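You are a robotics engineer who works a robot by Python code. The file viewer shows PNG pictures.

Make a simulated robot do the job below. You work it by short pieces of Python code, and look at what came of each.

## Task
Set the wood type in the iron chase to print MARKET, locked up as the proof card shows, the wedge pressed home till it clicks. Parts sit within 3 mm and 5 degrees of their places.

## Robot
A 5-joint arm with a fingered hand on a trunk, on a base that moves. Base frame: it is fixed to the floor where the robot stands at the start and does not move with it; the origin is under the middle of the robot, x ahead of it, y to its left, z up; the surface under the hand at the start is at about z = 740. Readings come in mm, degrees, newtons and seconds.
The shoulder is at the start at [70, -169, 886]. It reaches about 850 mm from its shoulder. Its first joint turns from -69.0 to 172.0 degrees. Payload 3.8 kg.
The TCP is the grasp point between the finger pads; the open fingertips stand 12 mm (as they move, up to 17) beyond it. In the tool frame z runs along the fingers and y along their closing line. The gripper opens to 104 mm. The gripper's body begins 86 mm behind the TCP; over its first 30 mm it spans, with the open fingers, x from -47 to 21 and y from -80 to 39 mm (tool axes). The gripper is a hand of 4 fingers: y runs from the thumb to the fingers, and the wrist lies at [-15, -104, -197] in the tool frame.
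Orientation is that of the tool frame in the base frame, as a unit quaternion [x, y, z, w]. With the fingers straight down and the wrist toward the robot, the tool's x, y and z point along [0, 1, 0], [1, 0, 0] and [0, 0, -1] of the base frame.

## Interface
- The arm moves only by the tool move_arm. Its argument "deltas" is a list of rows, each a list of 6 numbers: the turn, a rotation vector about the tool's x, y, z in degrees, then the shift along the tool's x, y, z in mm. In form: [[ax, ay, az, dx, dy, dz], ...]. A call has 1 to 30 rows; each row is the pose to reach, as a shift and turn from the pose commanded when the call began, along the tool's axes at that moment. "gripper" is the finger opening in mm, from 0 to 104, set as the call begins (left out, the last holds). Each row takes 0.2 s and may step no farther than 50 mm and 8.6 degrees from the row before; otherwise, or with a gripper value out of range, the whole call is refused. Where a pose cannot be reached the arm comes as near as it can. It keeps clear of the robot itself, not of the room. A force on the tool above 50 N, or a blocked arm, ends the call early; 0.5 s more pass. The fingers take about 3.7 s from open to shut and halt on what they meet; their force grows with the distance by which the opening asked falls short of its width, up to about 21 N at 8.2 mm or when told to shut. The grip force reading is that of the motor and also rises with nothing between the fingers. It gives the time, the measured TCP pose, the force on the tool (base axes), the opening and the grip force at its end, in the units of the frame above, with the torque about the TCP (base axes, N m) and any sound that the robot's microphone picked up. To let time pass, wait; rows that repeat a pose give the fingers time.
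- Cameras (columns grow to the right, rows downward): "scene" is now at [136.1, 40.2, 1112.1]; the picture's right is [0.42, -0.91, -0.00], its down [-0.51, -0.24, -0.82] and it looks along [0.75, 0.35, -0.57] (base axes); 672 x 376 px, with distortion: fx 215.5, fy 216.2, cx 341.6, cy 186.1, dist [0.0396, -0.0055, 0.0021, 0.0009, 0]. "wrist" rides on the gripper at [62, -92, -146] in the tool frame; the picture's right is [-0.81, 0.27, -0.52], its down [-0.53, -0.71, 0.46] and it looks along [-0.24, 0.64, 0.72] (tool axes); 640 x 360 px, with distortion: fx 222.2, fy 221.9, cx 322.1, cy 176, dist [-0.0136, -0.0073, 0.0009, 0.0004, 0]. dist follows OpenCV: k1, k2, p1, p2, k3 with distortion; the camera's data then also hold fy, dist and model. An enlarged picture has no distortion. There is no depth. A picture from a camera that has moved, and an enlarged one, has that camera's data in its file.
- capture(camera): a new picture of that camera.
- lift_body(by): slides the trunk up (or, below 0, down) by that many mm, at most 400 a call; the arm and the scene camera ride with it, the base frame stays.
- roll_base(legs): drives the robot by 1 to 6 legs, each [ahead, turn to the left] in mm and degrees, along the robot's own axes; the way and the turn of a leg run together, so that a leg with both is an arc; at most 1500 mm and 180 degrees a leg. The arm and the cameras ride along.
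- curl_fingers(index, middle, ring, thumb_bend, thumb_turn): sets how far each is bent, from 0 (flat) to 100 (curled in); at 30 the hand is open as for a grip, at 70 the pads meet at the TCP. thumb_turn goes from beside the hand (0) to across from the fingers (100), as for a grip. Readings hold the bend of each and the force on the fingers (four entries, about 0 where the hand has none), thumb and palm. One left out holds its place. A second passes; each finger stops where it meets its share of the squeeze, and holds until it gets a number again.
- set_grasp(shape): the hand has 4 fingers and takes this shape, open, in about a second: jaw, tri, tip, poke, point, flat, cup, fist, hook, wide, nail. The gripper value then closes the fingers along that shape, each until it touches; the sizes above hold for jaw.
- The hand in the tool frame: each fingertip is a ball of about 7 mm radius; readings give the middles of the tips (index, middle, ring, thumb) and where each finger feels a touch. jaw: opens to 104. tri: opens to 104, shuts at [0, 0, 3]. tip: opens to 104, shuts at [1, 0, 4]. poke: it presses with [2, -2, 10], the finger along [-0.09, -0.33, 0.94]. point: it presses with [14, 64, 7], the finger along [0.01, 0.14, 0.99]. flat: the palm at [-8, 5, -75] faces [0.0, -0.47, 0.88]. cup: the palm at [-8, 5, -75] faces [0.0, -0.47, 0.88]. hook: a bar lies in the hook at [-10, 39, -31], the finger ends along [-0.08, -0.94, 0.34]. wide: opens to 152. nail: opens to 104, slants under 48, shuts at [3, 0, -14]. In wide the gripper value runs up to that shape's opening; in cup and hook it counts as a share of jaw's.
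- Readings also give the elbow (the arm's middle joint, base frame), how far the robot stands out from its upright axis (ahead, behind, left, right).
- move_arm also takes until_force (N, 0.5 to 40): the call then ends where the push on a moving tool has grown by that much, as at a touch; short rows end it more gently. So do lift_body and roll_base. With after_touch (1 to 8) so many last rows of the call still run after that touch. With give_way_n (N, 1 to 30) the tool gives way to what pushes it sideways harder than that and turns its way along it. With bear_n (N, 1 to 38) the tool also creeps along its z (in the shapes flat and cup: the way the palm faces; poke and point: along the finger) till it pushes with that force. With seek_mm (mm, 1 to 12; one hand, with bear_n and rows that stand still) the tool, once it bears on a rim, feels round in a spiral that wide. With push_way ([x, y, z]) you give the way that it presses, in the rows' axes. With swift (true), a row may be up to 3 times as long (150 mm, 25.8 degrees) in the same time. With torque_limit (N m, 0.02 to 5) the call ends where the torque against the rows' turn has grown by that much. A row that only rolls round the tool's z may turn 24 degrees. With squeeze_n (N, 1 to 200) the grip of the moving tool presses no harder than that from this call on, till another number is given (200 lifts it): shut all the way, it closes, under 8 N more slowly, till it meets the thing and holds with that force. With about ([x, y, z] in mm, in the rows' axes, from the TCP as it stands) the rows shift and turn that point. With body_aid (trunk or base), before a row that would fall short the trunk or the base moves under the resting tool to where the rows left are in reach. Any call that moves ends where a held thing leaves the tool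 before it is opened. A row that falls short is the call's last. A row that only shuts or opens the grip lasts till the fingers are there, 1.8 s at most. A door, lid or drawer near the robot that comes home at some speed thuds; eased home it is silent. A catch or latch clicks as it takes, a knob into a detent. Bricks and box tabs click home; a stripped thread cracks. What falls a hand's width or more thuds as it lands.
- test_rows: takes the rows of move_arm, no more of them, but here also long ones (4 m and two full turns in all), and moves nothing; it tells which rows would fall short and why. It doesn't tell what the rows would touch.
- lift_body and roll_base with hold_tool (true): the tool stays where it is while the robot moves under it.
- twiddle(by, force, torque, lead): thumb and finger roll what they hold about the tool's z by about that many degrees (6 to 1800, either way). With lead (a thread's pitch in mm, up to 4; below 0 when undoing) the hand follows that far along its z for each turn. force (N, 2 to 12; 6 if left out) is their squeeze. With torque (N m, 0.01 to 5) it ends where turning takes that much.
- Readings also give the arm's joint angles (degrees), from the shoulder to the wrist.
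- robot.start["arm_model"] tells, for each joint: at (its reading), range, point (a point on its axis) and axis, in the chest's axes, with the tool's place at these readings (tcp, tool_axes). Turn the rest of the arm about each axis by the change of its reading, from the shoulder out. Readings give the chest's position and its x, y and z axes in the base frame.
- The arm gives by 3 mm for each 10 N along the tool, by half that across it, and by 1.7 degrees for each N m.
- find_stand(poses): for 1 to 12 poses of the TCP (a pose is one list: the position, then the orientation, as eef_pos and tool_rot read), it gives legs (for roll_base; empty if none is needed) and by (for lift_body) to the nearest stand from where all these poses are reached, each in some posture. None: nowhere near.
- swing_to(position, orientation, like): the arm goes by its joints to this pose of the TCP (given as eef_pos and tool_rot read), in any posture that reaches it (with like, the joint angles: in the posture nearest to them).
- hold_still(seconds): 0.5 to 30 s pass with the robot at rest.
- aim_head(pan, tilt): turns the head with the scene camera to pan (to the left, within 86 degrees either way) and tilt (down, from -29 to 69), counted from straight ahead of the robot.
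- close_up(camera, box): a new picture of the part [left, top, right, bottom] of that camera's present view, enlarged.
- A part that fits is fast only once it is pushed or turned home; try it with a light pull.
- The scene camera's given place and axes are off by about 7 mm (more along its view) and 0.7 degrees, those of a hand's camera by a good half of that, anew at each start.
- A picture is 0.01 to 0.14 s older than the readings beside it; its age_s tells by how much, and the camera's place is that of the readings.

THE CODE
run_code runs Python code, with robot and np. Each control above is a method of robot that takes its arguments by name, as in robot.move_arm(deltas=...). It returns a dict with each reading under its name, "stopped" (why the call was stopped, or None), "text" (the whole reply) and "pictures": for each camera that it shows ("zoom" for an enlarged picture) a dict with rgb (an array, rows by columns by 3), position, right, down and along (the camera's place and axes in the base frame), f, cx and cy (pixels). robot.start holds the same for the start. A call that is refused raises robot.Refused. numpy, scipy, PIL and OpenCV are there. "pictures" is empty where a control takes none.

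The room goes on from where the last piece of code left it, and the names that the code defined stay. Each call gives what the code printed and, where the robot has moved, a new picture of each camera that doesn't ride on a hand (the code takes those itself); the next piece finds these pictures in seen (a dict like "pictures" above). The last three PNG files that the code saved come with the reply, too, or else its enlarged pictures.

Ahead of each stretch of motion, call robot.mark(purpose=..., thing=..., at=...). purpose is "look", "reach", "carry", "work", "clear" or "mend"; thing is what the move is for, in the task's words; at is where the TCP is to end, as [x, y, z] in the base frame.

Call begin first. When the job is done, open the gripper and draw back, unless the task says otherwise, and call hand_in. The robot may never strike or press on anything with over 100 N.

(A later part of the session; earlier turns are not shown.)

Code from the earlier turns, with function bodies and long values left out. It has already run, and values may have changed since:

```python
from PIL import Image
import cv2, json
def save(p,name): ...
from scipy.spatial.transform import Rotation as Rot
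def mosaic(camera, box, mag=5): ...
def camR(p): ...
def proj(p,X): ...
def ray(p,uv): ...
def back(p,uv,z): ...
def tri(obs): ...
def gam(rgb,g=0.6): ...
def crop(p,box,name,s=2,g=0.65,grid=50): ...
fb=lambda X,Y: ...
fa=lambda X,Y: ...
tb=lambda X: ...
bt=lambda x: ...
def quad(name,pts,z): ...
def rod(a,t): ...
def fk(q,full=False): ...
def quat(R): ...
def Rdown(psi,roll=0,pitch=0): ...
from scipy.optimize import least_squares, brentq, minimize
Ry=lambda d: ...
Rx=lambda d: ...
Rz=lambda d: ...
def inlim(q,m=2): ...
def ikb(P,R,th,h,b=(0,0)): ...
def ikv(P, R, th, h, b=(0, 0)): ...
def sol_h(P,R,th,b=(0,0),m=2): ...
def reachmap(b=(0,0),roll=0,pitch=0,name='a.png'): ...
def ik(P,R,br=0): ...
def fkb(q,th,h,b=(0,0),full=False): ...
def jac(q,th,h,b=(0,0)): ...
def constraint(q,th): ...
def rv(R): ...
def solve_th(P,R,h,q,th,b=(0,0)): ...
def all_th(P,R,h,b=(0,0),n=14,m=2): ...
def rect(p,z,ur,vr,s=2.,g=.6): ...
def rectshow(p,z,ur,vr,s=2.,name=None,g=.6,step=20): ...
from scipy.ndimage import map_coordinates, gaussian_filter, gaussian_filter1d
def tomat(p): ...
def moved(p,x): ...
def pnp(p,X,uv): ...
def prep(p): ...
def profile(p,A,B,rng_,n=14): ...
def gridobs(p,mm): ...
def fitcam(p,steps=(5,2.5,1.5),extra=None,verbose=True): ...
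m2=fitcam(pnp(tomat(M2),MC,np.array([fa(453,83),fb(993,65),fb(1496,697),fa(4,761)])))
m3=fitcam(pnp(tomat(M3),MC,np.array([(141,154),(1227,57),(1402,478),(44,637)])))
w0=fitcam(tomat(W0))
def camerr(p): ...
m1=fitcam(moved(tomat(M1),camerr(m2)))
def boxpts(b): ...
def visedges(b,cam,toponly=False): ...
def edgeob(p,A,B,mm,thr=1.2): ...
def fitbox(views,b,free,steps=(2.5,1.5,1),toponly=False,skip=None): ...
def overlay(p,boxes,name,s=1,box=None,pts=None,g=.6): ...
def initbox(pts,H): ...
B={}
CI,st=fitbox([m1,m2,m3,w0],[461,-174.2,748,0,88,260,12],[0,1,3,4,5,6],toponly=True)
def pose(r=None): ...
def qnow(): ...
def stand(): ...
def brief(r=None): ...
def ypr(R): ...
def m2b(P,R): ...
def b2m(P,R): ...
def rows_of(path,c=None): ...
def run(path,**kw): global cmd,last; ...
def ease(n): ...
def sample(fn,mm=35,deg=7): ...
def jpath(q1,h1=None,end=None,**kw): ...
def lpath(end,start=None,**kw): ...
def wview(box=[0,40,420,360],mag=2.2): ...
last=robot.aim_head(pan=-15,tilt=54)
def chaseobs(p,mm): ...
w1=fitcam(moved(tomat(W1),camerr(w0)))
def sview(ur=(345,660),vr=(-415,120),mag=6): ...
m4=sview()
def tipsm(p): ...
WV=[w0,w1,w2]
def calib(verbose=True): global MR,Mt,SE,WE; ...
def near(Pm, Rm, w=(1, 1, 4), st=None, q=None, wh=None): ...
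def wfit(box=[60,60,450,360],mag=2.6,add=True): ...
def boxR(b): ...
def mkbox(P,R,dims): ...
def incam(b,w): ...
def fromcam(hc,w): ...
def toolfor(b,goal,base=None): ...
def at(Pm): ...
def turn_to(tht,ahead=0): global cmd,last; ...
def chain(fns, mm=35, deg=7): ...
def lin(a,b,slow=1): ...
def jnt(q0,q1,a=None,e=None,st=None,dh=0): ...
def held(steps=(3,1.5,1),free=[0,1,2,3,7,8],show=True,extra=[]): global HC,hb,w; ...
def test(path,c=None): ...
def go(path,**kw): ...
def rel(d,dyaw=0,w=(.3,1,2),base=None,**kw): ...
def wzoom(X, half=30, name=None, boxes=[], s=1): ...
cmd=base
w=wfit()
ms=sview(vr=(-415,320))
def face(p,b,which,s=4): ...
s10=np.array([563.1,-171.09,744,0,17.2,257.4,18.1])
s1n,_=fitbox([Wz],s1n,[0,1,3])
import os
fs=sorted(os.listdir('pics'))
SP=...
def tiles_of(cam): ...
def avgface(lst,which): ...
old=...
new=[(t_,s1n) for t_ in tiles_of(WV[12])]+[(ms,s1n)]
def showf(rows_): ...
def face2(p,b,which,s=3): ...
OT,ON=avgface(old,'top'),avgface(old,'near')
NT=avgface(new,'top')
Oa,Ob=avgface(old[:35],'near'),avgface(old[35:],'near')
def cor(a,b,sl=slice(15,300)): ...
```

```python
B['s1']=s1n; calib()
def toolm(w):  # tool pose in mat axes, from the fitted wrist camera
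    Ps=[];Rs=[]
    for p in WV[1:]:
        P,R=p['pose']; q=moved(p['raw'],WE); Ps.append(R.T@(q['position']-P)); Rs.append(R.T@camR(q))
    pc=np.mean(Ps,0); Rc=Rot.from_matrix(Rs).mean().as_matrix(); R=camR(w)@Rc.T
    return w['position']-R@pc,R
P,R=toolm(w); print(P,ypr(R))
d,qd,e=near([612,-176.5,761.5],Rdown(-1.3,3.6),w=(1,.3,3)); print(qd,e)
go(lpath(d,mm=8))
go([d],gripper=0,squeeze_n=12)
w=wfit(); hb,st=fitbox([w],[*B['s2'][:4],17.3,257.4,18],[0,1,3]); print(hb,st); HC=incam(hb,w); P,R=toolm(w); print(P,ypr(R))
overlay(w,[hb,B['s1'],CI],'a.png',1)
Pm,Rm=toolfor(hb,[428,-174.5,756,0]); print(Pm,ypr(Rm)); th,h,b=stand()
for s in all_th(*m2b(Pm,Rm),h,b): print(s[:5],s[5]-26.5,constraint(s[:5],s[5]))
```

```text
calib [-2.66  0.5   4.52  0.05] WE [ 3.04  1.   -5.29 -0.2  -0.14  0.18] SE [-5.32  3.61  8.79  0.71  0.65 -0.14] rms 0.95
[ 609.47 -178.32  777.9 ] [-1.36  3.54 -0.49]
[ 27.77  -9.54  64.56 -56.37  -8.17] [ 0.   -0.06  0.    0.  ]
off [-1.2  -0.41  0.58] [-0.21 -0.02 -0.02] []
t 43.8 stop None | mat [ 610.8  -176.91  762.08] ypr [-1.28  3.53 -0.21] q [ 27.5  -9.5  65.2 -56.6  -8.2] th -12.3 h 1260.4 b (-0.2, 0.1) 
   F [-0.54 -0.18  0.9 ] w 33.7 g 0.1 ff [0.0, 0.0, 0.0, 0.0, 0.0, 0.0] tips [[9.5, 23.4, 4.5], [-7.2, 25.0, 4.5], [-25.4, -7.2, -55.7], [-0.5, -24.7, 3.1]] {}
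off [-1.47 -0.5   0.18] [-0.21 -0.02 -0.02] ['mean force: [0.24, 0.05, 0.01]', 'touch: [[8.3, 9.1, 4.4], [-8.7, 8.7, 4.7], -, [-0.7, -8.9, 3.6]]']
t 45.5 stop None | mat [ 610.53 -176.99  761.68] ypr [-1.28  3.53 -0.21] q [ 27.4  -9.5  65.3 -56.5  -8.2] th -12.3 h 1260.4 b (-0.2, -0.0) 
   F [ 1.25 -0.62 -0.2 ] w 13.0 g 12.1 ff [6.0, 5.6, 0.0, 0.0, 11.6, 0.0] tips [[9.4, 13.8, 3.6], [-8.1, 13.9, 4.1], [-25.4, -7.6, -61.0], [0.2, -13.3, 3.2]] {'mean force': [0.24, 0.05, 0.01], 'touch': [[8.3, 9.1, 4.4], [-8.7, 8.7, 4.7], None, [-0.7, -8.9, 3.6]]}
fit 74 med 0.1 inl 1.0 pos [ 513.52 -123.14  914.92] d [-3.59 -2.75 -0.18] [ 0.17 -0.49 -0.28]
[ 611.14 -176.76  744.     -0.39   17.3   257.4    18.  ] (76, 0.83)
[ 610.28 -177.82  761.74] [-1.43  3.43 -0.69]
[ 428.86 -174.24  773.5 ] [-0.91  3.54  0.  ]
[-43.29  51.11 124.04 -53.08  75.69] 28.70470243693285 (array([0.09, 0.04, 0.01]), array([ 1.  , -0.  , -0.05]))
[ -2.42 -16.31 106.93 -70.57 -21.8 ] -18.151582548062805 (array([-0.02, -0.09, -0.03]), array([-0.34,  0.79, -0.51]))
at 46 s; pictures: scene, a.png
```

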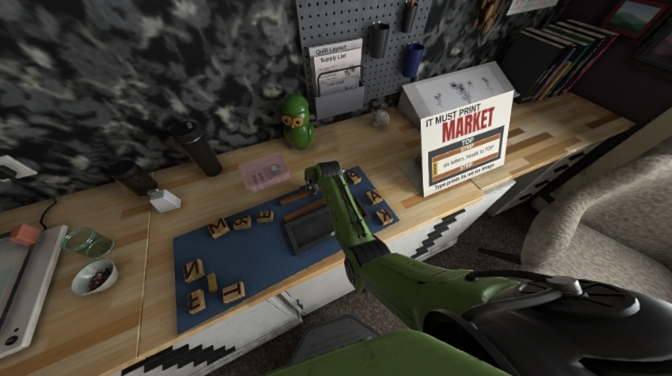

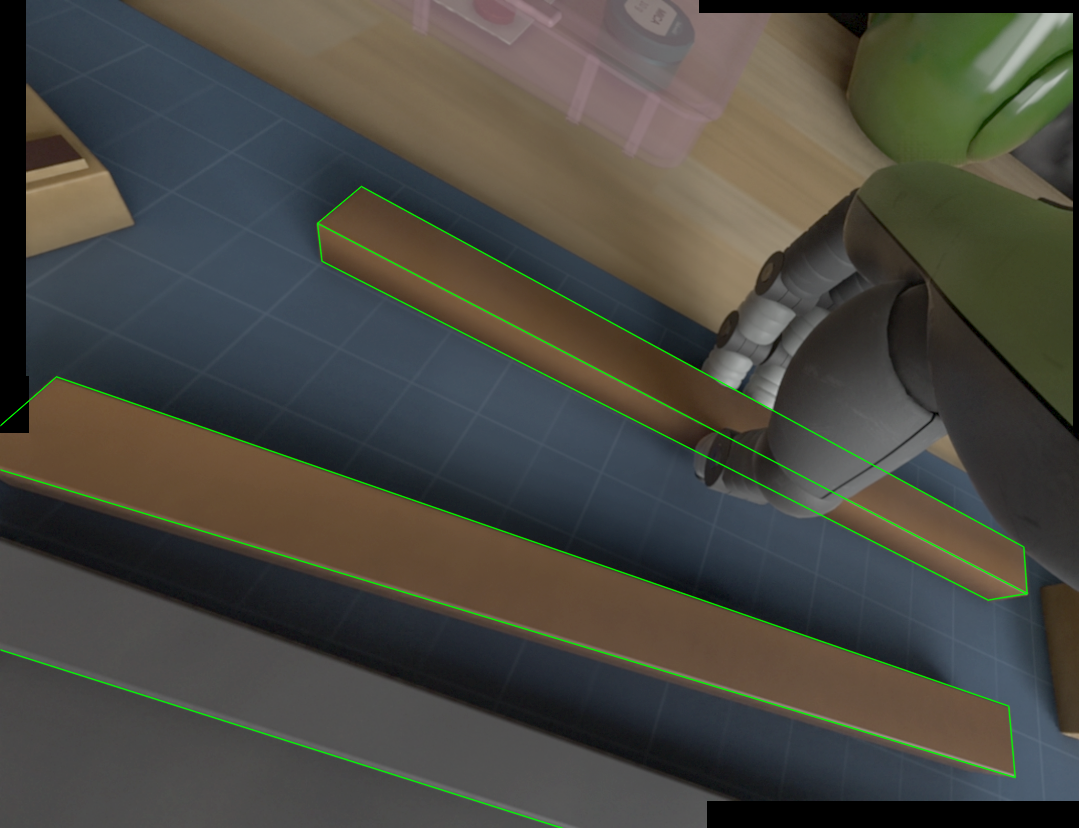

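```python
def fixz(q,z,st):
    q=q.copy()
    for i in range(8):
        Jm,p,R=jac(q,*st); Wm=np.array([1,1,1,4,4,4.])[:,None]*Jm; H=Wm.T@Wm+np.eye(5)*2
        d=np.linalg.solve(H,Jm[2]); q+=d*(z-p[2])/(Jm[2]@d)
    return q
def jz(q0,q1,a=None,e=None,st=None,bump=0):
    # joint path whose TCP height runs straight (plus a bump)
    st=st or stand(); Pa,Ra=fkb(q0,*st); Pb,Rb=fkb(q1,*st); a=a or (Pa,Ra); e=e or (Pb,Rb); cache={}
    S=np.linspace(0,1,13); Q=np.array([fixz(q0+s*(q1-q0),Pa[2]+s*(Pb[2]-Pa[2])+bump*np.sin(np.pi*s),st) for s in S])
    from scipy.interpolate import CubicSpline
    cs=CubicSpline(S,Q)
    def fn(s):
        P,R=fkb(cs(s),*st)
        return P+(1-s)*(a[0]-Pa)+s*(e[0]-Pb),R@Rot.from_rotvec(np.radians((1-s)*rv(Ra.T@a[1])+s*rv(Rb.T@e[1]))).as_matrix()
    fn.q=cs; return fn
def showpath(path,k=1): print(np.array([np.r_[b2m(*x)[0],ypr(b2m(*x)[1])] for x in path[::-1][::k][::-1]]).round(1))
st0=stand(); st1=(26.5+28.7,)+st0[1:]
up,qa,_=near([610,-177,795],b2m(*cmd)[1],w=(1,.3,3))
hv,qb,e=near(Pm+[3,0,18],Rm,st=st1,q=np.array([-43,51,124,-53,76.]),w=(.3,1,2)); print(qb,e)
qm=fixz((qa+qb)/2,825,st0); print(qm)
p1=chain([lin(cmd,up,2.5),jz(qa,qm,up)]); showpath(p1); print(test(p1))
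showpath(chain([jz(qm,qb,st=st1)]))
```

```text
[-45.12  56.5  126.96 -54.85  81.27] [-0.31  0.   -0.    0.  ]
[-10.58  28.59 119.94 -75.99  40.04]
[[ 611.7 -176.6  766.6   -1.3    3.6   -0. ]
 [ 611.3 -176.7  772.9   -1.3    3.7   -0. ]
 [ 610.9 -176.8  780.2   -1.3    3.8   -0. ]
 [ 610.4 -176.9  788.5   -1.3    3.9   -0. ]
 [ 606.  -184.3  795.5   -2.4    4.     0.2]
 [ 589.5 -211.4  797.2   -6.4    3.8    0.7]
 [ 570.7 -238.5  799.   -10.5    3.4    1.2]
 [ 550.  -264.8  800.9  -14.5    2.8    1.4]
 [ 528.1 -289.7  802.8  -18.4    2.     1.4]
 [ 505.7 -312.8  804.8  -22.     1.1    1.1]
 [ 483.5 -333.5  806.7  -25.4    0.2    0.7]
 [ 462.  -351.7  808.7  -28.4   -0.6    0.1]
 [ 441.8 -367.2  810.6  -31.1   -1.4   -0.6]
 [ 422.9 -380.1  812.4  -33.3   -2.    -1.3]
 [ 405.9 -390.4  814.1  -35.2   -2.6   -2.1]
 [ 390.6 -398.3  815.7  -36.7   -2.9   -2.7]
 [ 377.3 -404.   817.2  -37.8   -3.2   -3.3]
 [ 365.9 -408.   818.5  -38.7   -3.3   -3.8]
 [ 356.4 -410.6  819.6  -39.4   -3.4   -4.1]
 [ 349.  -412.1  820.5  -39.8   -3.4   -4.4]]
every row is in reach
[[ 522.6 -106.7  816.1   -0.4   -3.3   -5.2]
 [ 503.2 -134.6  809.6   -1.7   -2.4   -5.6]
 [ 478.4 -156.6  802.4   -1.8   -0.7   -4.8]
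 [ 452.2 -169.1  795.9   -1.3    1.6   -2.6]
 [ 431.9 -174.2  791.5   -0.9    3.5   -0.3]]
at 46 s; pictures: scene
```

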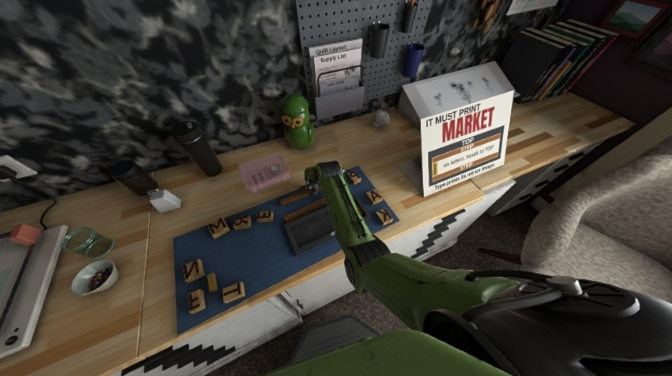

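```python
def sample(fn,mm=35,deg=7):
    S=np.linspace(0,1,121); pp=[fn(s) for s in S]
    d=np.array([max(np.linalg.norm(a[0]-b[0])/mm,np.linalg.norm(rv(a[1].T@b[1]))/deg) for a,b in zip(pp[:-1],pp[1:])])*getattr(fn,'slow',1)+1e-9
    c=np.r_[0,np.cumsum(d)]; n=max(1,int(np.ceil(c[-1]*1.25)))
    return [fn(np.interp(s*c[-1],c,S)) for s in ease(n)]
def chain(fns,mm=35,deg=7.5):
    # each piece ends on a row, so no corner is cut
    out=[]
    for k,fn in enumerate(fns):
        S=np.linspace(0,1,61); pp=[fn(s) for s in S]
        d=np.array([max(np.linalg.norm(a[0]-b[0])/mm,np.linalg.norm(rv(a[1].T@b[1]))/deg) for a,b in zip(pp[:-1],pp[1:])])*getattr(fn,'slow',1)+1e-9
        c=np.r_[0,np.cumsum(d)]; n=1
        while True:
            wts=np.ones(n)
            if n>1 and k==0: wts[0]=.55
            if n>1 and k==len(fns)-1: wts[-1]=.5
            if wts.sum()>=c[-1]: break
            n+=1
        out+=[fn(np.interp(s*c[-1],c,S)) for s in np.cumsum(wts)/wts.sum()]
    return out
robot.mark(purpose='carry',thing='second strip',at=at(Pm))
qm=fixz(qa+.24*(qb-qa),822,st0)
go(chain([lin(cmd,up,2.2),jz(qa,qm,up)]))
turn_to(28.7)
hv,qb,e=near(Pm+[2,0,10],Rm,q=qb,w=(.3,1,2)); hv0,qb0,e=near(Pm+[8,0,22],Rm,q=qb,w=(.3,1,2)); print(qb,e)
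p2=chain([jz(qnow(),qb0,cmd,hv0,bump=8),lin(hv0,hv,4)]); showpath(p2)
go(p2)
held(extra=[B['s1']]); print(boxpts(hb)[:4])
```

```text
off [-0.49 -0.72  0.1 ] [-0.   -0.17  0.06] ['touch: [[9.1, 9.1, 4.1], [-9.5, 9.0, 4.5], -, [0.1, -8.5, 2.9]]']
t 48.0 stop None | mat [ 480.48 -319.6   817.58] ypr [-24.78   0.99   1.12] q [ 10.4   7.  103.2 -78.4  13.5] th -12.3 h 1260.4 b (-0.2, -0.0) 
   F [ 0.85  0.58 -0.9 ] w 13.4 g 12.2 ff [5.6, 5.6, 0.1, 0.0, 11.1, 0.0] tips [[9.4, 13.8, 3.6], [-8.1, 13.9, 4.1], [-24.9, -5.2, -64.7], [0.2, -13.3, 3.2]] {'touch': [[9.1, 9.1, 4.1], [-9.5, 9.0, 4.5], None, [0.1, -8.5, 2.9]]}
['touch: [[9.7, 9.3, 3.9], [-9.2, 9.0, 3.4], -, [-0.1, -8.5, 3.4]]']
t 50.4 stop None | mat [572.91  65.83 817.48] ypr [15.9   1.03  1.08] q [ 10.4   7.1 103.1 -78.3  13.6] th 28.1 h 1260.6 b (1.0, 0.1) 
   F [-0.09  0.72 -0.5 ] w 13.4 g 12.3 ff [5.6, 5.5, 0.0, 0.1, 11.2, 0.0] tips [[9.4, 13.8, 3.6], [-8.1, 13.9, 4.1], [-24.9, -5.2, -64.7], [0.2, -13.3, 3.2]] {'touch': [[9.7, 9.3, 3.9], [-9.2, 9.0, 3.4], None, [-0.1, -8.5, 3.4]]}
[-43.22  52.34 125.73 -54.31  76.34] [-1.22  0.01 -0.    0.  ]
[[ 570.7   48.7  817.6   13.8    0.6    0.8]
 [ 565.4   17.7  817.8   10.2   -0.3    0.1]
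 [ 558.4  -12.9  817.8    6.9   -1.1   -0.9]
 [ 550.   -43.2  817.6    3.9   -1.9   -2.1]
 [ 539.9  -72.9  817.     1.3   -2.5   -3.5]
 [ 527.8 -101.9  815.6   -0.8   -2.8   -4.8]
 [ 512.9 -129.4  813.1   -2.2   -2.5   -5.8]
 [ 493.2 -153.4  808.7   -2.6   -1.5   -5.8]
 [ 467.  -168.9  802.3   -2.     0.7   -4.2]
 [ 436.9 -174.2  795.5   -0.9    3.6   -1.2]
 [ 434.5 -174.2  790.7   -0.9    3.6   -1. ]
 [ 432.1 -174.2  785.9   -0.9    3.5   -0.7]
 [ 430.9 -174.2  783.5   -0.9    3.5   -0.6]]
off [-0.15 -0.88 -0.72] [-0.04 -0.03  0.11] ['touch: [[9.2, 7.9, 3.3], [-8.8, 9.9, 4.1], -, [0.0, -9.1, 3.4]]']
t 53.4 stop None | mat [ 430.71 -175.12  782.78] ypr [-1.02  3.52 -0.63] q [-43.2  52.5 125.6 -54.3  76.4] th 28.0 h 1260.6 b (1.0, 0.3) 
   F [ 0.45 -0.22 -0.6 ] w 13.4 g 12.0 ff [5.6, 5.4, 0.0, 0.1, 11.0, 0.0] tips [[9.4, 13.8, 3.6], [-8.1, 13.9, 4.1], [-24.9, -5.2, -64.7], [0.3, -14.4, 3.0]] {'touch': [[9.2, 7.9, 3.3], [-8.8, 9.9, 4.1], None, [0.0, -9.1, 3.4]]}
fit 175 med 0.09 inl 0.96 pos [ 333.69 -121.21  936.3 ] d [-0.29 -2.86  0.6 ] [ 0.03  0.06 -0.21]
pred [ 431.19 -174.1   765.16    0.04   17.3   257.4    18.      0.04   -0.07] 
held [ 430.31 -174.72  765.83    0.54   17.3   257.4    18.     -0.07    1.39] (76, 0.93)
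[[ 437.74  -45.94  765.45]
 [ 440.16 -303.33  765.78]
 [ 422.87 -303.49  766.2 ]
 [ 420.45  -46.1   765.87]]
at 53 s; pictures: scene, a.png
```

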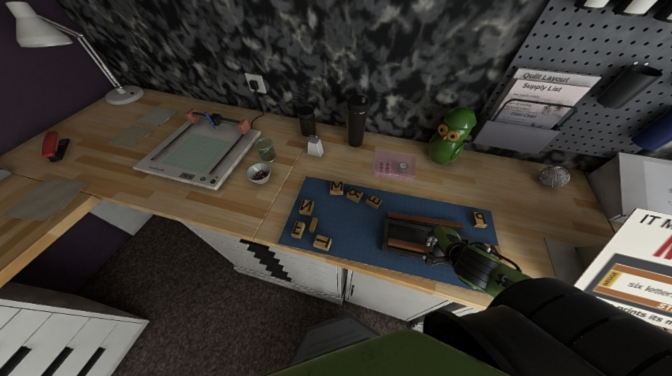

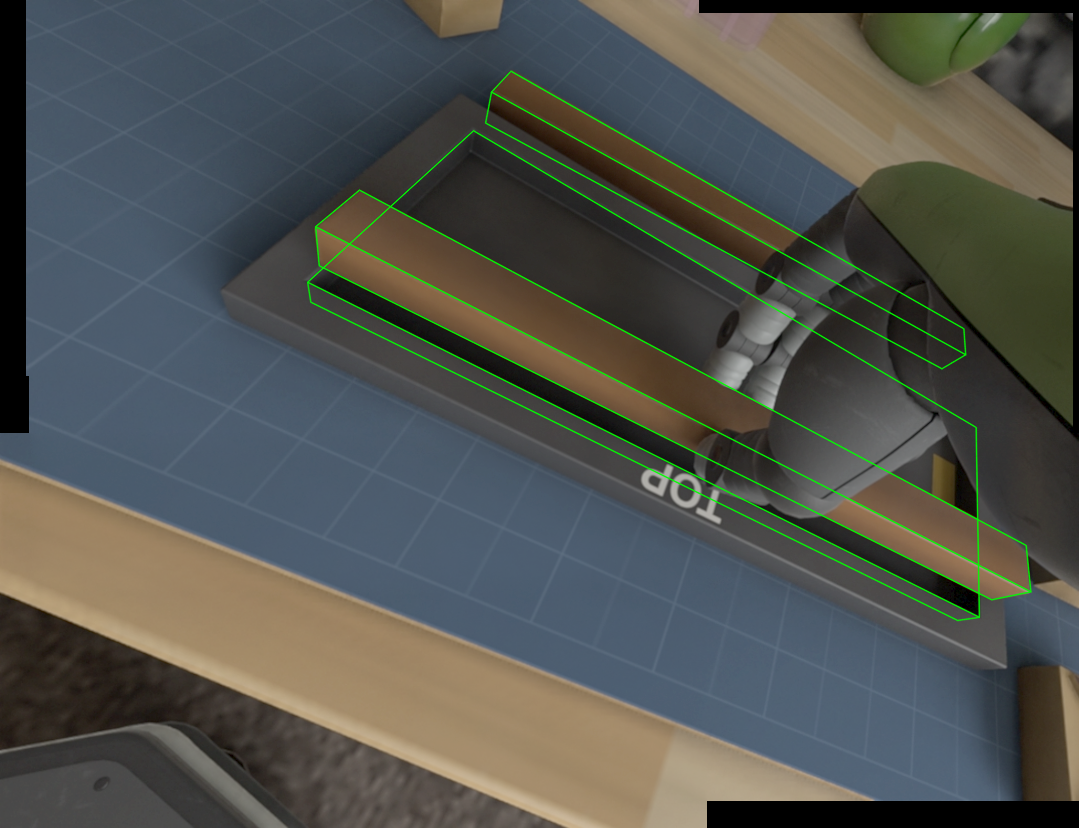

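```python
path=[rel([-1.5,.2,-z],-.5) for z in (2.5,5,7,9,10.5,11.3)]
go(path,until_force=2.5)
held(extra=[B['s1']]); print(boxpts(hb)[:4])
```

```text
off [-1.28 -0.99  0.08] [ 0.12 -0.02  0.03] ['touch: [[9.3, 8.0, 4.1], [-9.6, 8.4, 3.5], -, [0.6, -10.1, 4.1]]']
t 54.8 stop None | mat [ 428.07 -175.03  772.28] ypr [-1.44  3.53 -0.2 ] q [-42.1  49.4 124.  -53.6  73.7] th 28.0 h 1260.7 b (0.8, 0.1) 
   F [0.27 0.09 0.7 ] w 13.4 g 11.8 ff [5.6, 5.6, 0.0, 0.0, 13.0, 0.1] tips [[9.4, 13.8, 3.6], [-8.1, 13.9, 4.1], [-24.9, -5.2, -64.7], [0.3, -14.4, 3.0]] {'touch': [[9.3, 8.0, 4.1], [-9.6, 8.4, 3.5], None, [0.6, -10.1, 4.1]]}
fit 162 med 0.07 inl 0.96 pos [ 332.97 -120.37  926.35] d [-1.5  -2.33  0.25] [ 0.12 -0.02 -0.14]
pred [ 428.33 -174.3   755.24    0.08   17.3   257.4    18.      0.07    1.69] 
held [ 427.91 -174.63  755.41    0.28   17.3   257.4    18.      0.39    2.63] (78, 0.9)
[[ 435.94  -45.89  755.89]
 [ 437.17 -303.28  754.13]
 [ 419.89 -303.37  754.92]
 [ 418.66  -45.98  756.69]]
at 55 s; pictures: scene, a.png
```

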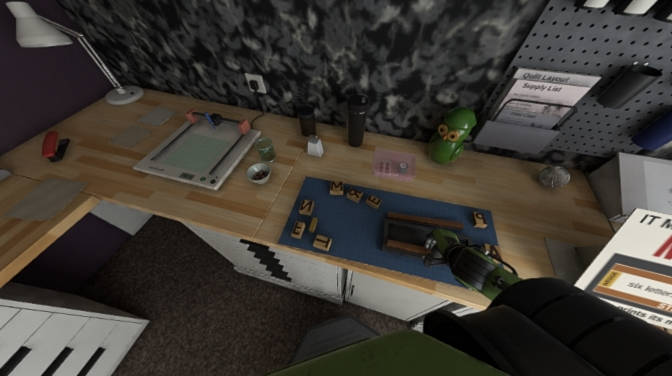

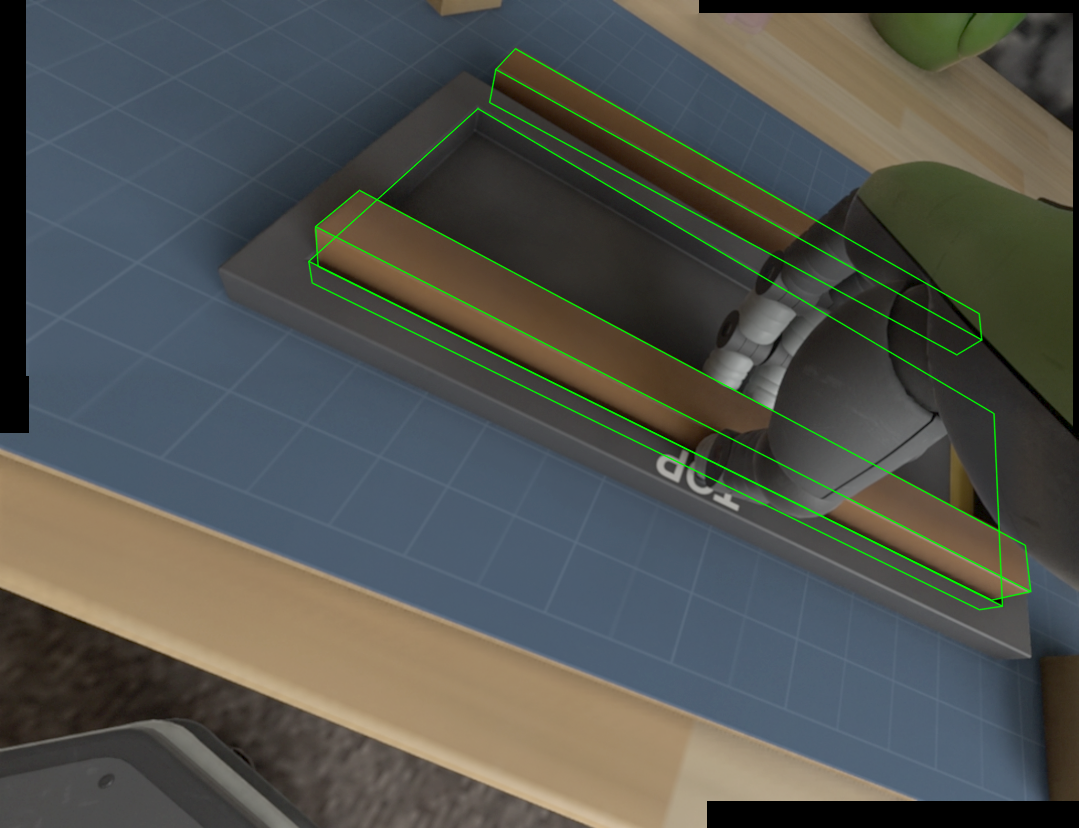

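```python
go([rel([-1.3,0,.3],-.15),rel([-2.4,0,.4],-.25)],until_force=3)
go([cmd],gripper=30)
w=wfit(); B['s2'],st=fitbox([w],[426.5,-174.5,748,0,17.3,257.4,18,0,0],[0,1,2,3,7,8],steps=(2,1)); print(B['s2'],st); print(boxpts(B['s2'])[4:])
overlay(w,[B['s1'],B['s2'],CI],'a.png',1)
zs=[]
for v_ in(-60,-100):
    for i in range(4): zs.append(wzoom([530+i,v_+i,755],30))
NN=avgface([(z,B['s1']) for z in zs],'near'); NT2=avgface([(z,B['s1']) for z in zs],'top')
for sl in(slice(15,150),slice(15,280)): print(cor(NN[:26],OT[:26],sl),cor(NN[:26],OT[::-1][:26],sl),cor(NT2,ON,sl),cor(NT2,NT,sl))
showf([('old top',OT),('new near',NN),('old near',ON),('new top',NT),('new top2',NT2)]); os.rename('a.png','b.png'); overlay(w,[B['s1'],B['s2'],CI],'a.png',1);
```

```text
off [-0.54 -2.06 -0.62] [0.04 0.01 0.4 ] ['touch: [[8.9, 7.6, 3.9], [-9.5, 9.4, 3.8], -, [-0.4, -10.0, 3.1]]']
t 55.7 stop None | mat [ 426.42 -176.1   771.98] ypr [-2.05  3.56 -0.03] q [-42.2  49.2 124.3 -54.2  73.9] th 28.0 h 1260.6 b (0.8, 0.1) 
   F [ 0.04 -0.13 -0.2 ] w 13.4 g 12.1 ff [5.5, 5.8, 0.1, 0.1, 11.5, 0.1] tips [[9.4, 13.8, 3.6], [-8.1, 13.9, 4.1], [-24.9, -5.2, -64.7], [0.7, -14.1, 2.7]] {'touch': [[8.9, 7.6, 3.9], [-9.5, 9.4, 3.8], None, [-0.4, -10.0, 3.1]]}
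off [-0.45 -2.33 -0.82] [0.04 0.01 0.4 ] ['mean force: [0.42, 0.12, 0.15]']
t 57.1 stop None | mat [ 426.51 -176.37  771.78] ypr [-2.05  3.56 -0.03] q [-42.2  49.2 124.2 -54.1  74. ] th 28.0 h 1260.6 b (0.8, 0.1) 
   F [-0.63 -0.13 -0.1 ] w 29.4 g 0.1 ff [0.0, 0.0, 0.0, 0.0, 0.0, 0.1] tips [[9.3, 21.9, 4.5], [-7.9, 22.1, 4.8], [-24.2, -6.8, -56.0], [0.5, -23.5, 1.7]] {'mean force': [0.42, 0.12, 0.15]}
fit 162 med 0.07 inl 0.96 pos [ 332.2  -119.7   926.55] d [-1.24 -2.73  0.25] [ 0.13  0.   -0.27]
[ 426.49 -174.4   747.98    0.21   17.3   257.4    18.      0.31    1.25] (63, 0.9)
[[ 435.07  -45.77  766.49]
 [ 435.99 -303.16  765.09]
 [ 418.69 -303.22  765.47]
 [ 417.78  -45.83  766.87]]
0.08 -0.35 0.01 0.7
0.08 -0.23 0.02 0.68
at 57 s; pictures: scene, b.png, a.png
```

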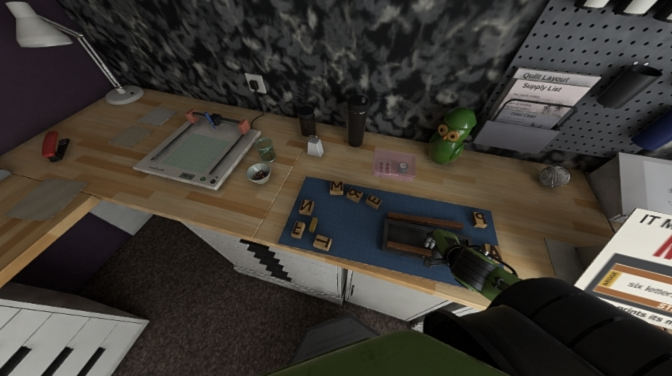

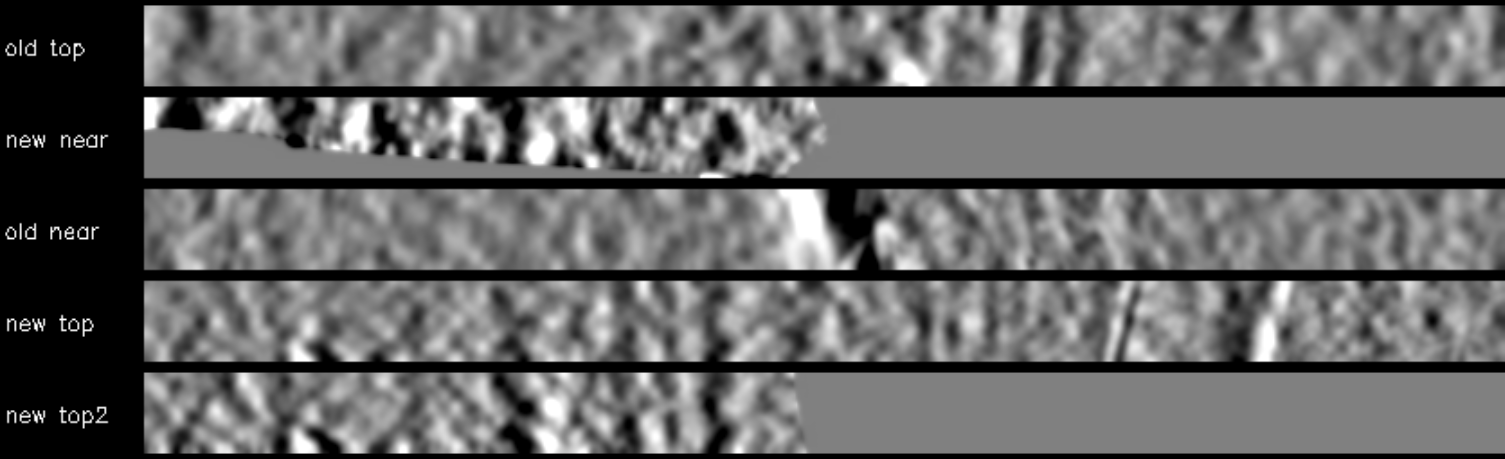

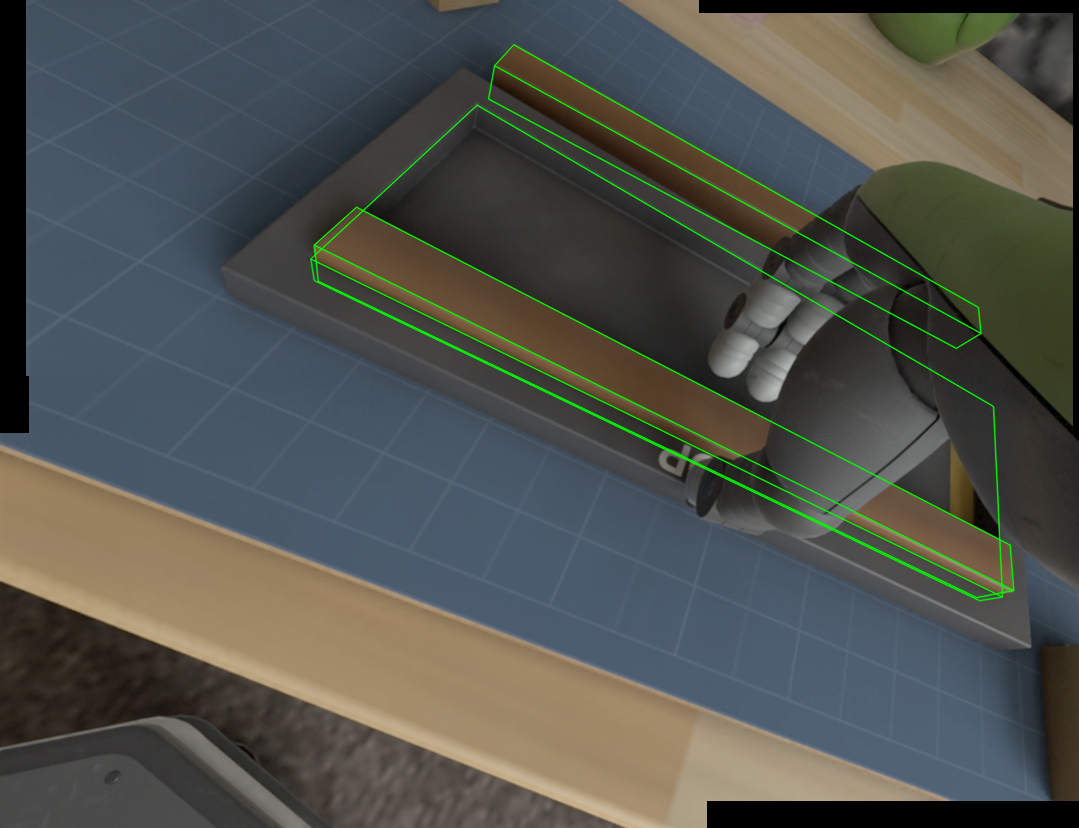

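```python
B['s2']=np.array([426.6,-174.4,748,.15,17.3,257.4,18]); calib()
B['s1'],st=fitbox([w],B['s1'],[0,1,3],toponly=True); print(B['s1'],st)
th,h,b=stand()
for t_ in (28,36,40,44):
    print(t_,[ (x[1].round(),x[2][:3].round(1)) for x in (near([u_,-168,z_],Rdown(y_,0),st=(26.5+t_,h,b),w=(.3,1,2)) for u_,z_,y_ in((552,762,2.6),(575,772,2.6),(563,762,2.6),(494,772,-1.3)))])
```

```text
calib [-2.77  0.8   4.73  0.03] WE [ 2.87  1.09 -5.71 -0.14 -0.08  0.2 ] SE [-5.68  3.59  8.52  0.71  0.66 -0.13] rms 0.96
[ 546.23 -166.33  744.      4.21   17.98  257.4    17.24] (44, 0.73)
28 [(array([-22.,  41., 106., -46.,  54.]), array([-10.6,  -0.4,   0.1])), (array([-19.,  41., 105., -45.,  54.]), array([-12.7,  -0.5,   0.1])), (array([-21.,  40., 105., -45.,  53.]), array([-11.4,  -0.5,   0.1])), (array([-30.,  43., 117., -56.,  62.]), array([-5.2, -0.2,  0. ]))]
36 [(array([-35.,  55., 107., -45.,  77.]), array([-6.6, -0. ,  0. ])), (array([-32.,  56., 106., -44.,  77.]), array([-8.8, -0. ,  0. ])), (array([-33.,  54., 106., -44.,  75.]), array([-7.6, -0. ,  0. ])), (array([-43.,  58., 118., -54.,  86.]), array([-1.7,  0. , -0. ]))]
40 [(array([-43.,  63., 107., -44.,  90.]), array([-3.9,  0.1, -0. ])), (array([-41.,  64., 106., -43.,  91.]), array([-6. ,  0.1, -0. ])), (array([-41.,  62., 106., -43.,  89.]), array([-5. ,  0.1, -0. ])), (array([-52.,  69., 118., -52., 103.]), array([ 1.2, -0.1,  0. ]))]
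44 [(array([-53.,  73., 107., -41., 107.]), array([ 0., -0.,  0.])), (array([-53.,  77., 105., -40., 110.]), array([-1.5,  0.1, -0. ])), (array([-51.,  72., 105., -41., 105.]), array([-1.2,  0.1, -0. ])), (array([-65.,  84., 117., -51., 124.]), array([ 5.1, -2.4,  0.3]))]
at 57 s; pictures: none, as the robot has not moved
```

```python
robot.mark(purpose='mend',thing='first strip',at=at([553,-166,762]))
go(chain([lin(cmd,rel([0,0,24]),2.5)]))
turn_to(42)
hv0,qb0,e=near([548,-166,792],Rdown(2.8),q=np.array([-48,68,107,-42,98.]),w=(.3,1,2)); hv,qb,e=near([553,-165.5,778],Rdown(2.8),q=qb0,w=(.3,1,2)); print(qb0,qb,e)
p2=chain([jz(qnow(),qb0,cmd,hv0,bump=4),lin(hv0,hv,3)]); showpath(p2); go(p2)
w=wfit(); B['s1'],st=fitbox([w],B['s1'],[0,1,3]); print(B['s1'],st); P,R=toolm(w); print(P,ypr(R)); print(np.array(last['fingertips'])@R.T+P)
overlay(w,[B['s1'],B['s2'],CI],'a.png',1);
```

```text
off [-0.27  0.49 -0.62] [-0.06  0.2   0.19] []
t 58.0 stop None | mat [ 426.79 -173.86  795.77] ypr [-1.84  3.75 -0.32] q [-44.6  55.5 128.6 -56.9  80.6] th 28.0 h 1260.6 b (0.9, 0.2) 
   F [ 0.18 -0.09  0.5 ] w 29.4 g 0.1 ff [0.0, 0.1, 0.1, 0.0, 0.1, 0.1] tips [[9.3, 21.9, 4.5], [-7.9, 22.1, 4.8], [-24.2, -6.8, -56.0], [0.5, -23.5, 1.7]] {}
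[]
t 59.4 stop None | mat [455.76 -68.4  796.17] ypr [11.73  3.79 -0.2 ] q [-44.7  55.6 128.7 -56.9  80.7] th 41.8 h 1260.6 b (1.0, -0.1) 
   F [ 0.36 -0.63 -1.  ] w 29.4 g 0.0 ff [0.1, 0.0, 0.0, 0.0, 0.1, 0.0] tips [[9.3, 21.9, 4.5], [-7.9, 22.1, 4.8], [-24.2, -6.8, -56.0], [0.5, -23.5, 1.7]] {}
[-59.69  87.22 113.4  -47.78 118.99] [-51.58  74.94 109.85 -43.73 105.93] [-1.58  0.1  -0.01  0.  ]
[[ 464.1  -82.5  797.1   10.4    2.6    0.1]
 [ 481.4 -106.8  798.2    8.1    0.5    0.4]
 [ 501.7 -128.8  797.9    5.9   -1.3    0.3]
 [ 524.2 -148.4  795.7    3.9   -2.5   -0.1]
 [ 548.  -166.   792.     2.4   -2.7   -0.1]
 [ 551.3 -165.7  782.7    2.7   -0.8   -1.1]
 [ 553.  -165.5  778.     2.8    0.1   -1.6]]
off [ 0.84  0.51 -0.63] [-0.11 -0.04  0.02] []
t 61.2 stop None | mat [ 553.84 -164.99  777.37] ypr [ 2.8   0.06 -1.69] q [-51.5  75.1 109.9 -43.8 106.1] th 41.7 h 1259.9 b (-0.3, 1.6) 
   F [-0.13  0.63  0.1 ] w 29.4 g 0.0 ff [0.0, 0.1, 0.0, 0.0, 0.0, 0.0] tips [[9.3, 21.9, 4.5], [-7.9, 22.1, 4.8], [-24.2, -6.8, -56.0], [0.5, -23.5, 1.7]] {}
fit 110 med 0.21 inl 0.97 pos [ 448.81 -108.07  925.9 ] d [-2.6  -1.34 -1.6 ] [ 0.15 -0.19 -0.22]
[ 545.7  -166.56  744.      3.93   17.98  257.4    17.24] (79, 0.89)
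[ 553.12 -164.78  777.88] [ 2.66  0.1  -1.83]
[[ 574.7  -154.46  774.1 ]
 [ 575.71 -171.63  773.77]
 [ 545.67 -189.46  833.59]
 [ 529.69 -165.36  775.43]]
at 61 s; pictures: scene, a.png
```

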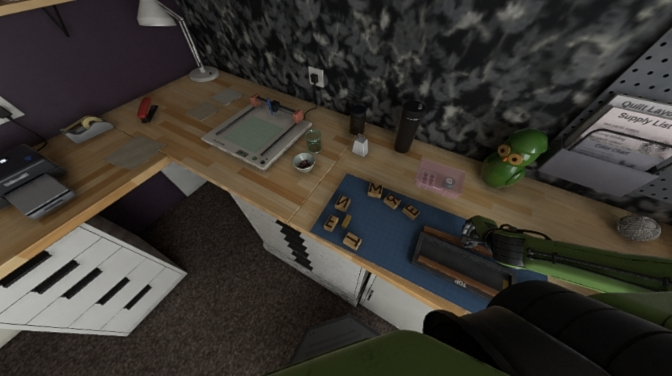

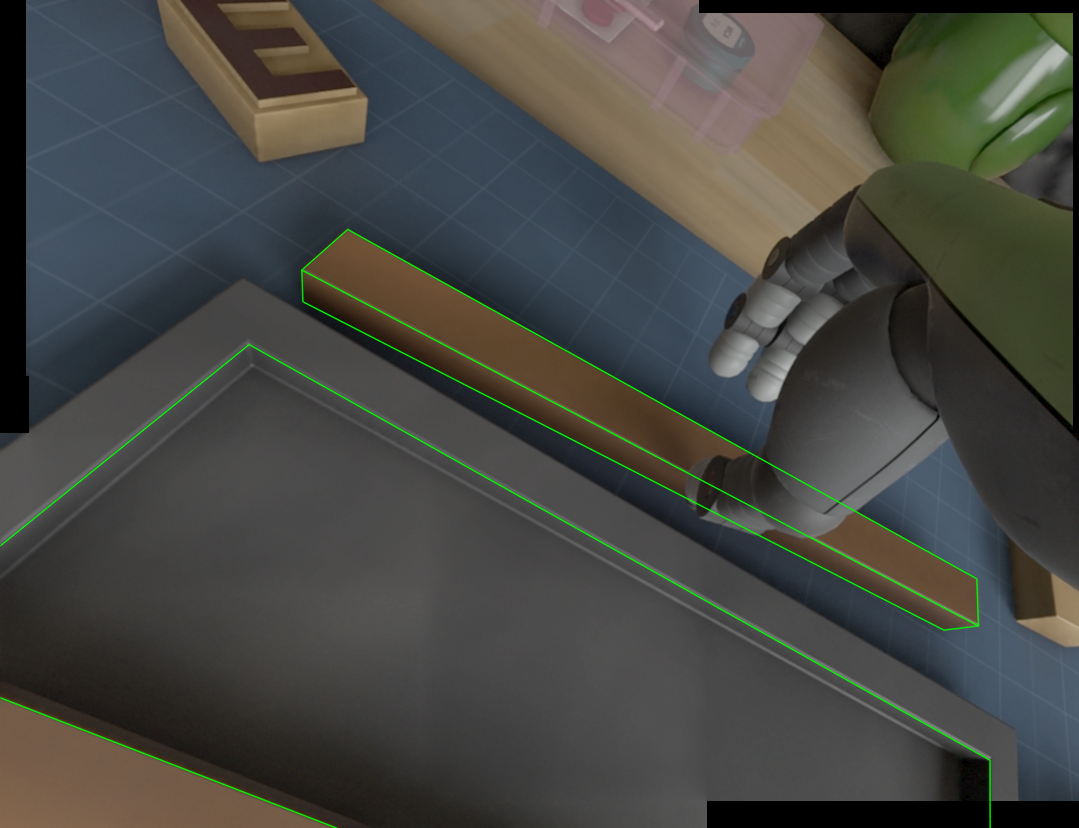

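```python
arc=[(-1,-6),(-1,-12),(-1,-15.5),(1.8,-15.5),(4.5,-14),(8,-11.3),(12,-9),(16.5,-7.3),(20.5,-6.3),(23,-5.8)]
go([rel([a,-1+a*.06,z]) for a,z in arc],until_force=5)
w=wfit(); Image.fromarray(gam(w['rgb'])).save('a.png')
```

```text
off [-0.38 -1.02 -0.23] [-0.05 -0.05  0.09] ['touch: [-, -, -, [0.5, -20.5, 10.6]]']
t 64.0 stop None | mat [ 575.62 -166.14  771.97] ypr [ 2.74  0.15 -4.56] q [-45.   68.7 105.9 -42.3  97.5] th 41.7 h 1259.9 b (0.3, 0.9) 
   F [ 0.05 -0.36  0.7 ] w 29.3 g 0.1 ff [0.1, 0.0, 0.0, 0.0, 1.5, 0.1] tips [[9.3, 21.9, 4.5], [-7.9, 22.1, 4.8], [-24.2, -6.8, -56.0], [0.0, -21.9, 3.1]] {'touch': [None, None, None, [0.5, -20.5, 10.6]]}
fit 110 med 0.19 inl 0.98 pos [ 462.67 -109.03  915.34] d [-3.54 -3.08 -1.36] [ 0.1  -0.26 -0.2 ]
at 64 s; pictures: scene, a.png
```

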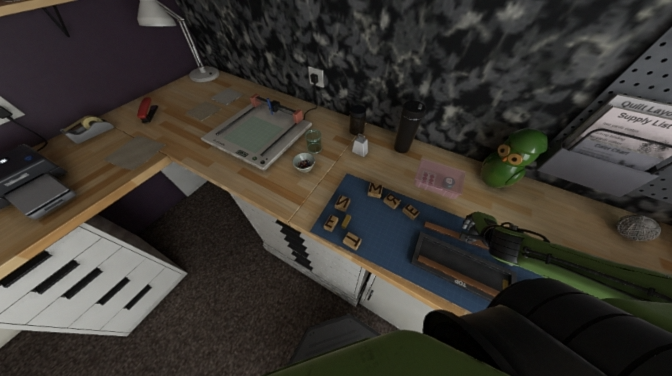

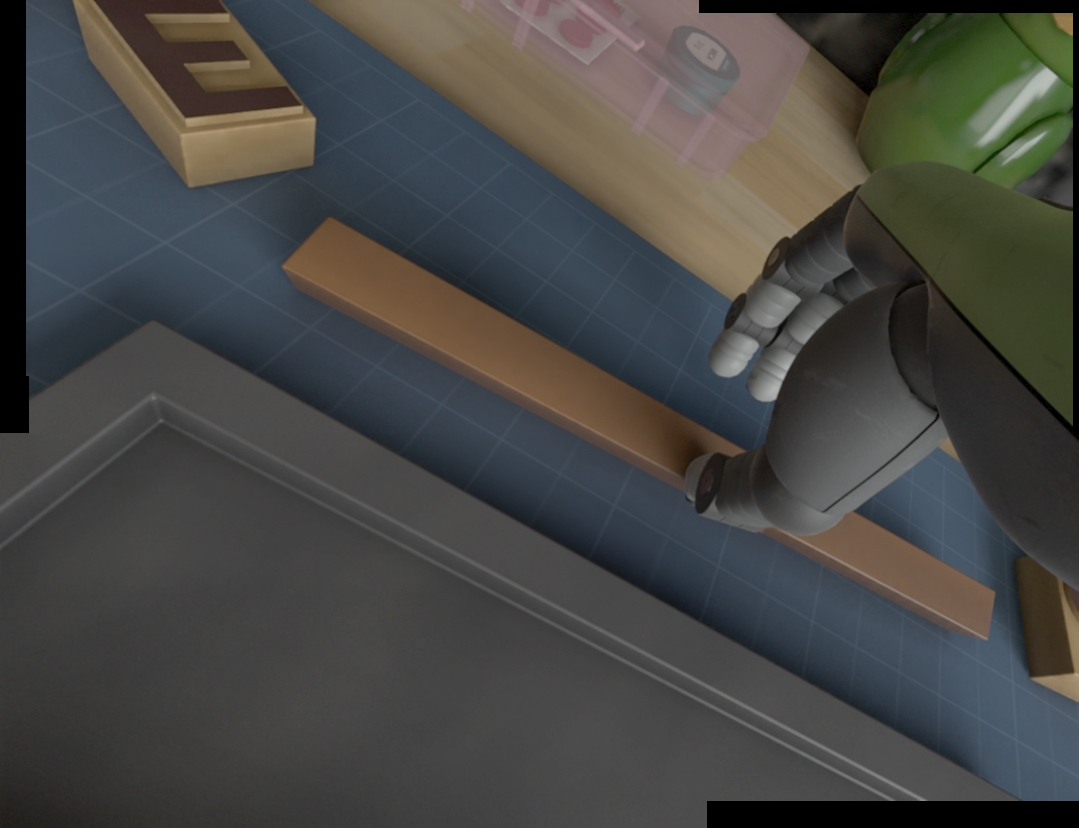

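```python
def cornerfit(p,b,idx,uv,free):
    b=np.array(b,float)
    def f(x): bb=b.copy(); bb[free]+=x; return np.r_[(proj(p,boxpts(bb)[idx])-uv).ravel(),(boxpts(bb)[:,2].min()-744)*.5]
    s=least_squares(f,np.zeros(len(free))); b[free]+=s.x; return b
bb=cornerfit(w,[560,-166,746,3.9,17.3,257.4,18,0,-15],[7,4,5,6,3,2],np.array([[283,267],[329,217],[995,591],[988,640],[297,289],[950,632]]),[0,1,2,3,7,8]); print(bb)
bb,st=fitbox([w],bb,[0,1,2,3,7,8],steps=(1.5,1)); print(bb,st); print(boxpts(bb)); P,R=toolm(w); print(P,R@np.array(last['touch'][3])+P)
overlay(w,[bb],'a.png',1)
NT3=avgface([(t_,bb) for t_ in tiles_of(WV[-1])],'top'); print(cor(NT3,OT),cor(NT3,NT),cor(NT3,ON))
```

```text
[ 567.04 -165.41  745.83    3.83   17.3   257.4    18.      0.01  -17.2 ]
[ 566.13 -166.8   747.92    4.39   17.3   257.4    18.      1.56  -18.24] (83, 0.84)
[[ 563.93  -37.97  754.07]
 [ 584.73 -294.44  747.18]
 [ 568.34 -295.62  741.77]
 [ 547.54  -39.16  748.66]
 [ 558.35  -38.89  771.16]
 [ 579.15 -295.35  764.27]
 [ 562.76 -296.54  758.86]
 [ 541.97  -40.07  765.75]]
[ 574.56 -165.    772.62] [ 555.02 -165.47  760.33]
0.1 -0.04 -0.12
at 64 s; pictures: a.png
```

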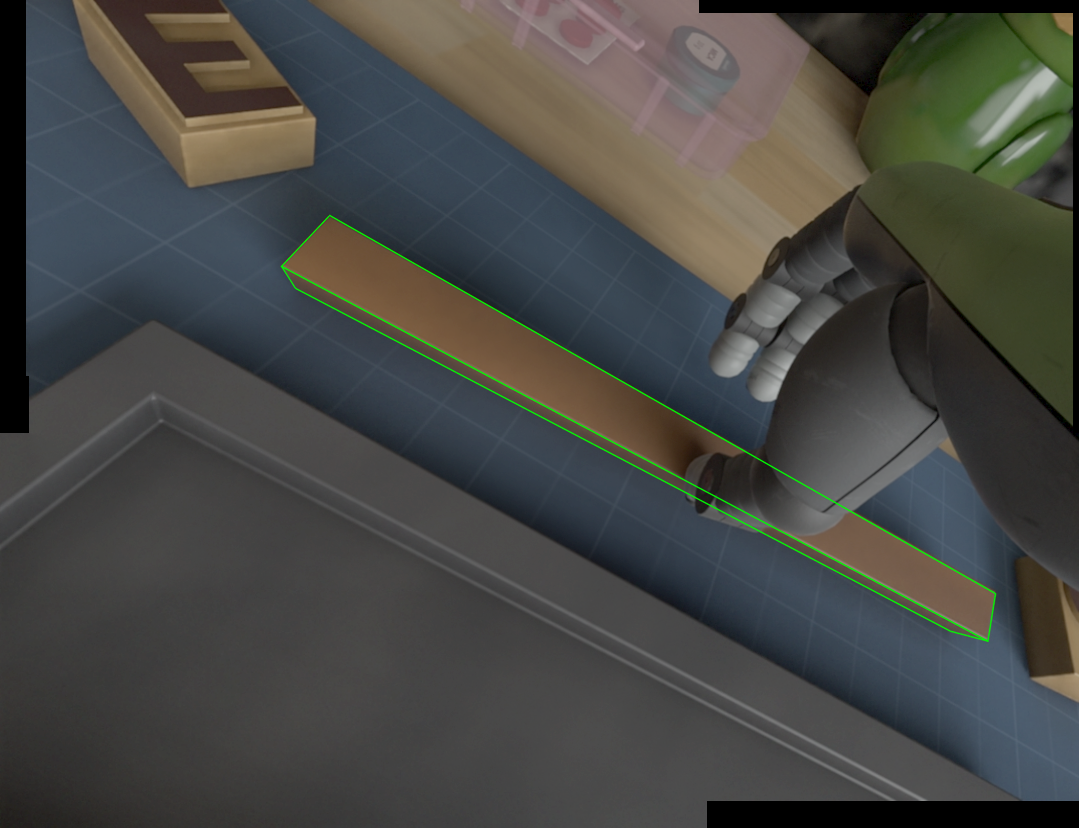

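```python
go([rel(d) for d in ([0,0,3],[0,0,5],[-5,0,5],[-8.5,0,3],[-8.5,0,-3],[-8.5,0,-8],[-8.5,0,-10.7])],gripper=34,until_force=5)
w=wfit(); bb,st=fitbox([w],[567.3,-166.2,744,3.85,17.3,257.4,18],[0,1,3],steps=(4,2,1)); print(bb,st); print(fitbox([w],bb,[0,1,3,4,6]))
P,R=toolm(w); print(P,ypr(R)); overlay(w,[bb],'b.png',1)
zs=[wzoom([560+i,v_+i,760],32) for v_ in(-62,-105) for i in range(3)]
NT3=avgface([(t_,bb) for t_ in zs],'top'); NN3=avgface([(t_,bb) for t_ in zs],'near'); print(cor(NT3,OT),cor(NT3,NT),cor(NT3,ON),cor(NN3,ON))
showf([('old top',OT),('now top',NT3),('old near',ON),('now near',NN3),('prev top',NT)])
```

```text
off [ 1.32 -0.75 -0.23] [-0.07 -0.01 -0.07] []
t 66.0 stop None | mat [ 568.82 -165.87  761.27] ypr [ 2.9   0.17 -4.15] q [-43.5  64.9 104.9 -41.9  93.5] th 41.7 h 1259.9 b (0.4, 0.9) 
   F [0.31 0.18 0.6 ] w 33.4 g 0.1 ff [0.0, 0.0, 0.0, 0.0, 0.0, 0.0] tips [[9.3, 23.8, 4.1], [-7.3, 24.0, 4.0], [-24.2, -6.8, -56.0], [0.1, -25.0, 3.0]] {}
fit 80 med 0.16 inl 1.0 pos [ 456.41 -109.87  904.53] d [-2.6  -1.36 -1.07] [ 0.08 -0.22 -0.11]
[ 567.55 -165.03  744.      3.77   17.3   257.4    18.  ] (73, 0.97)
(array([ 567.38, -165.11,  744.  ,    3.78,   17.11,  257.4 ,   18.31]), (75, 0.95))
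[ 567.19 -165.74  760.9 ] [ 2.84  0.17 -4.36]
0.0 -0.05 0.23 0.02
at 66 s; pictures: scene, b.png, a.png
```

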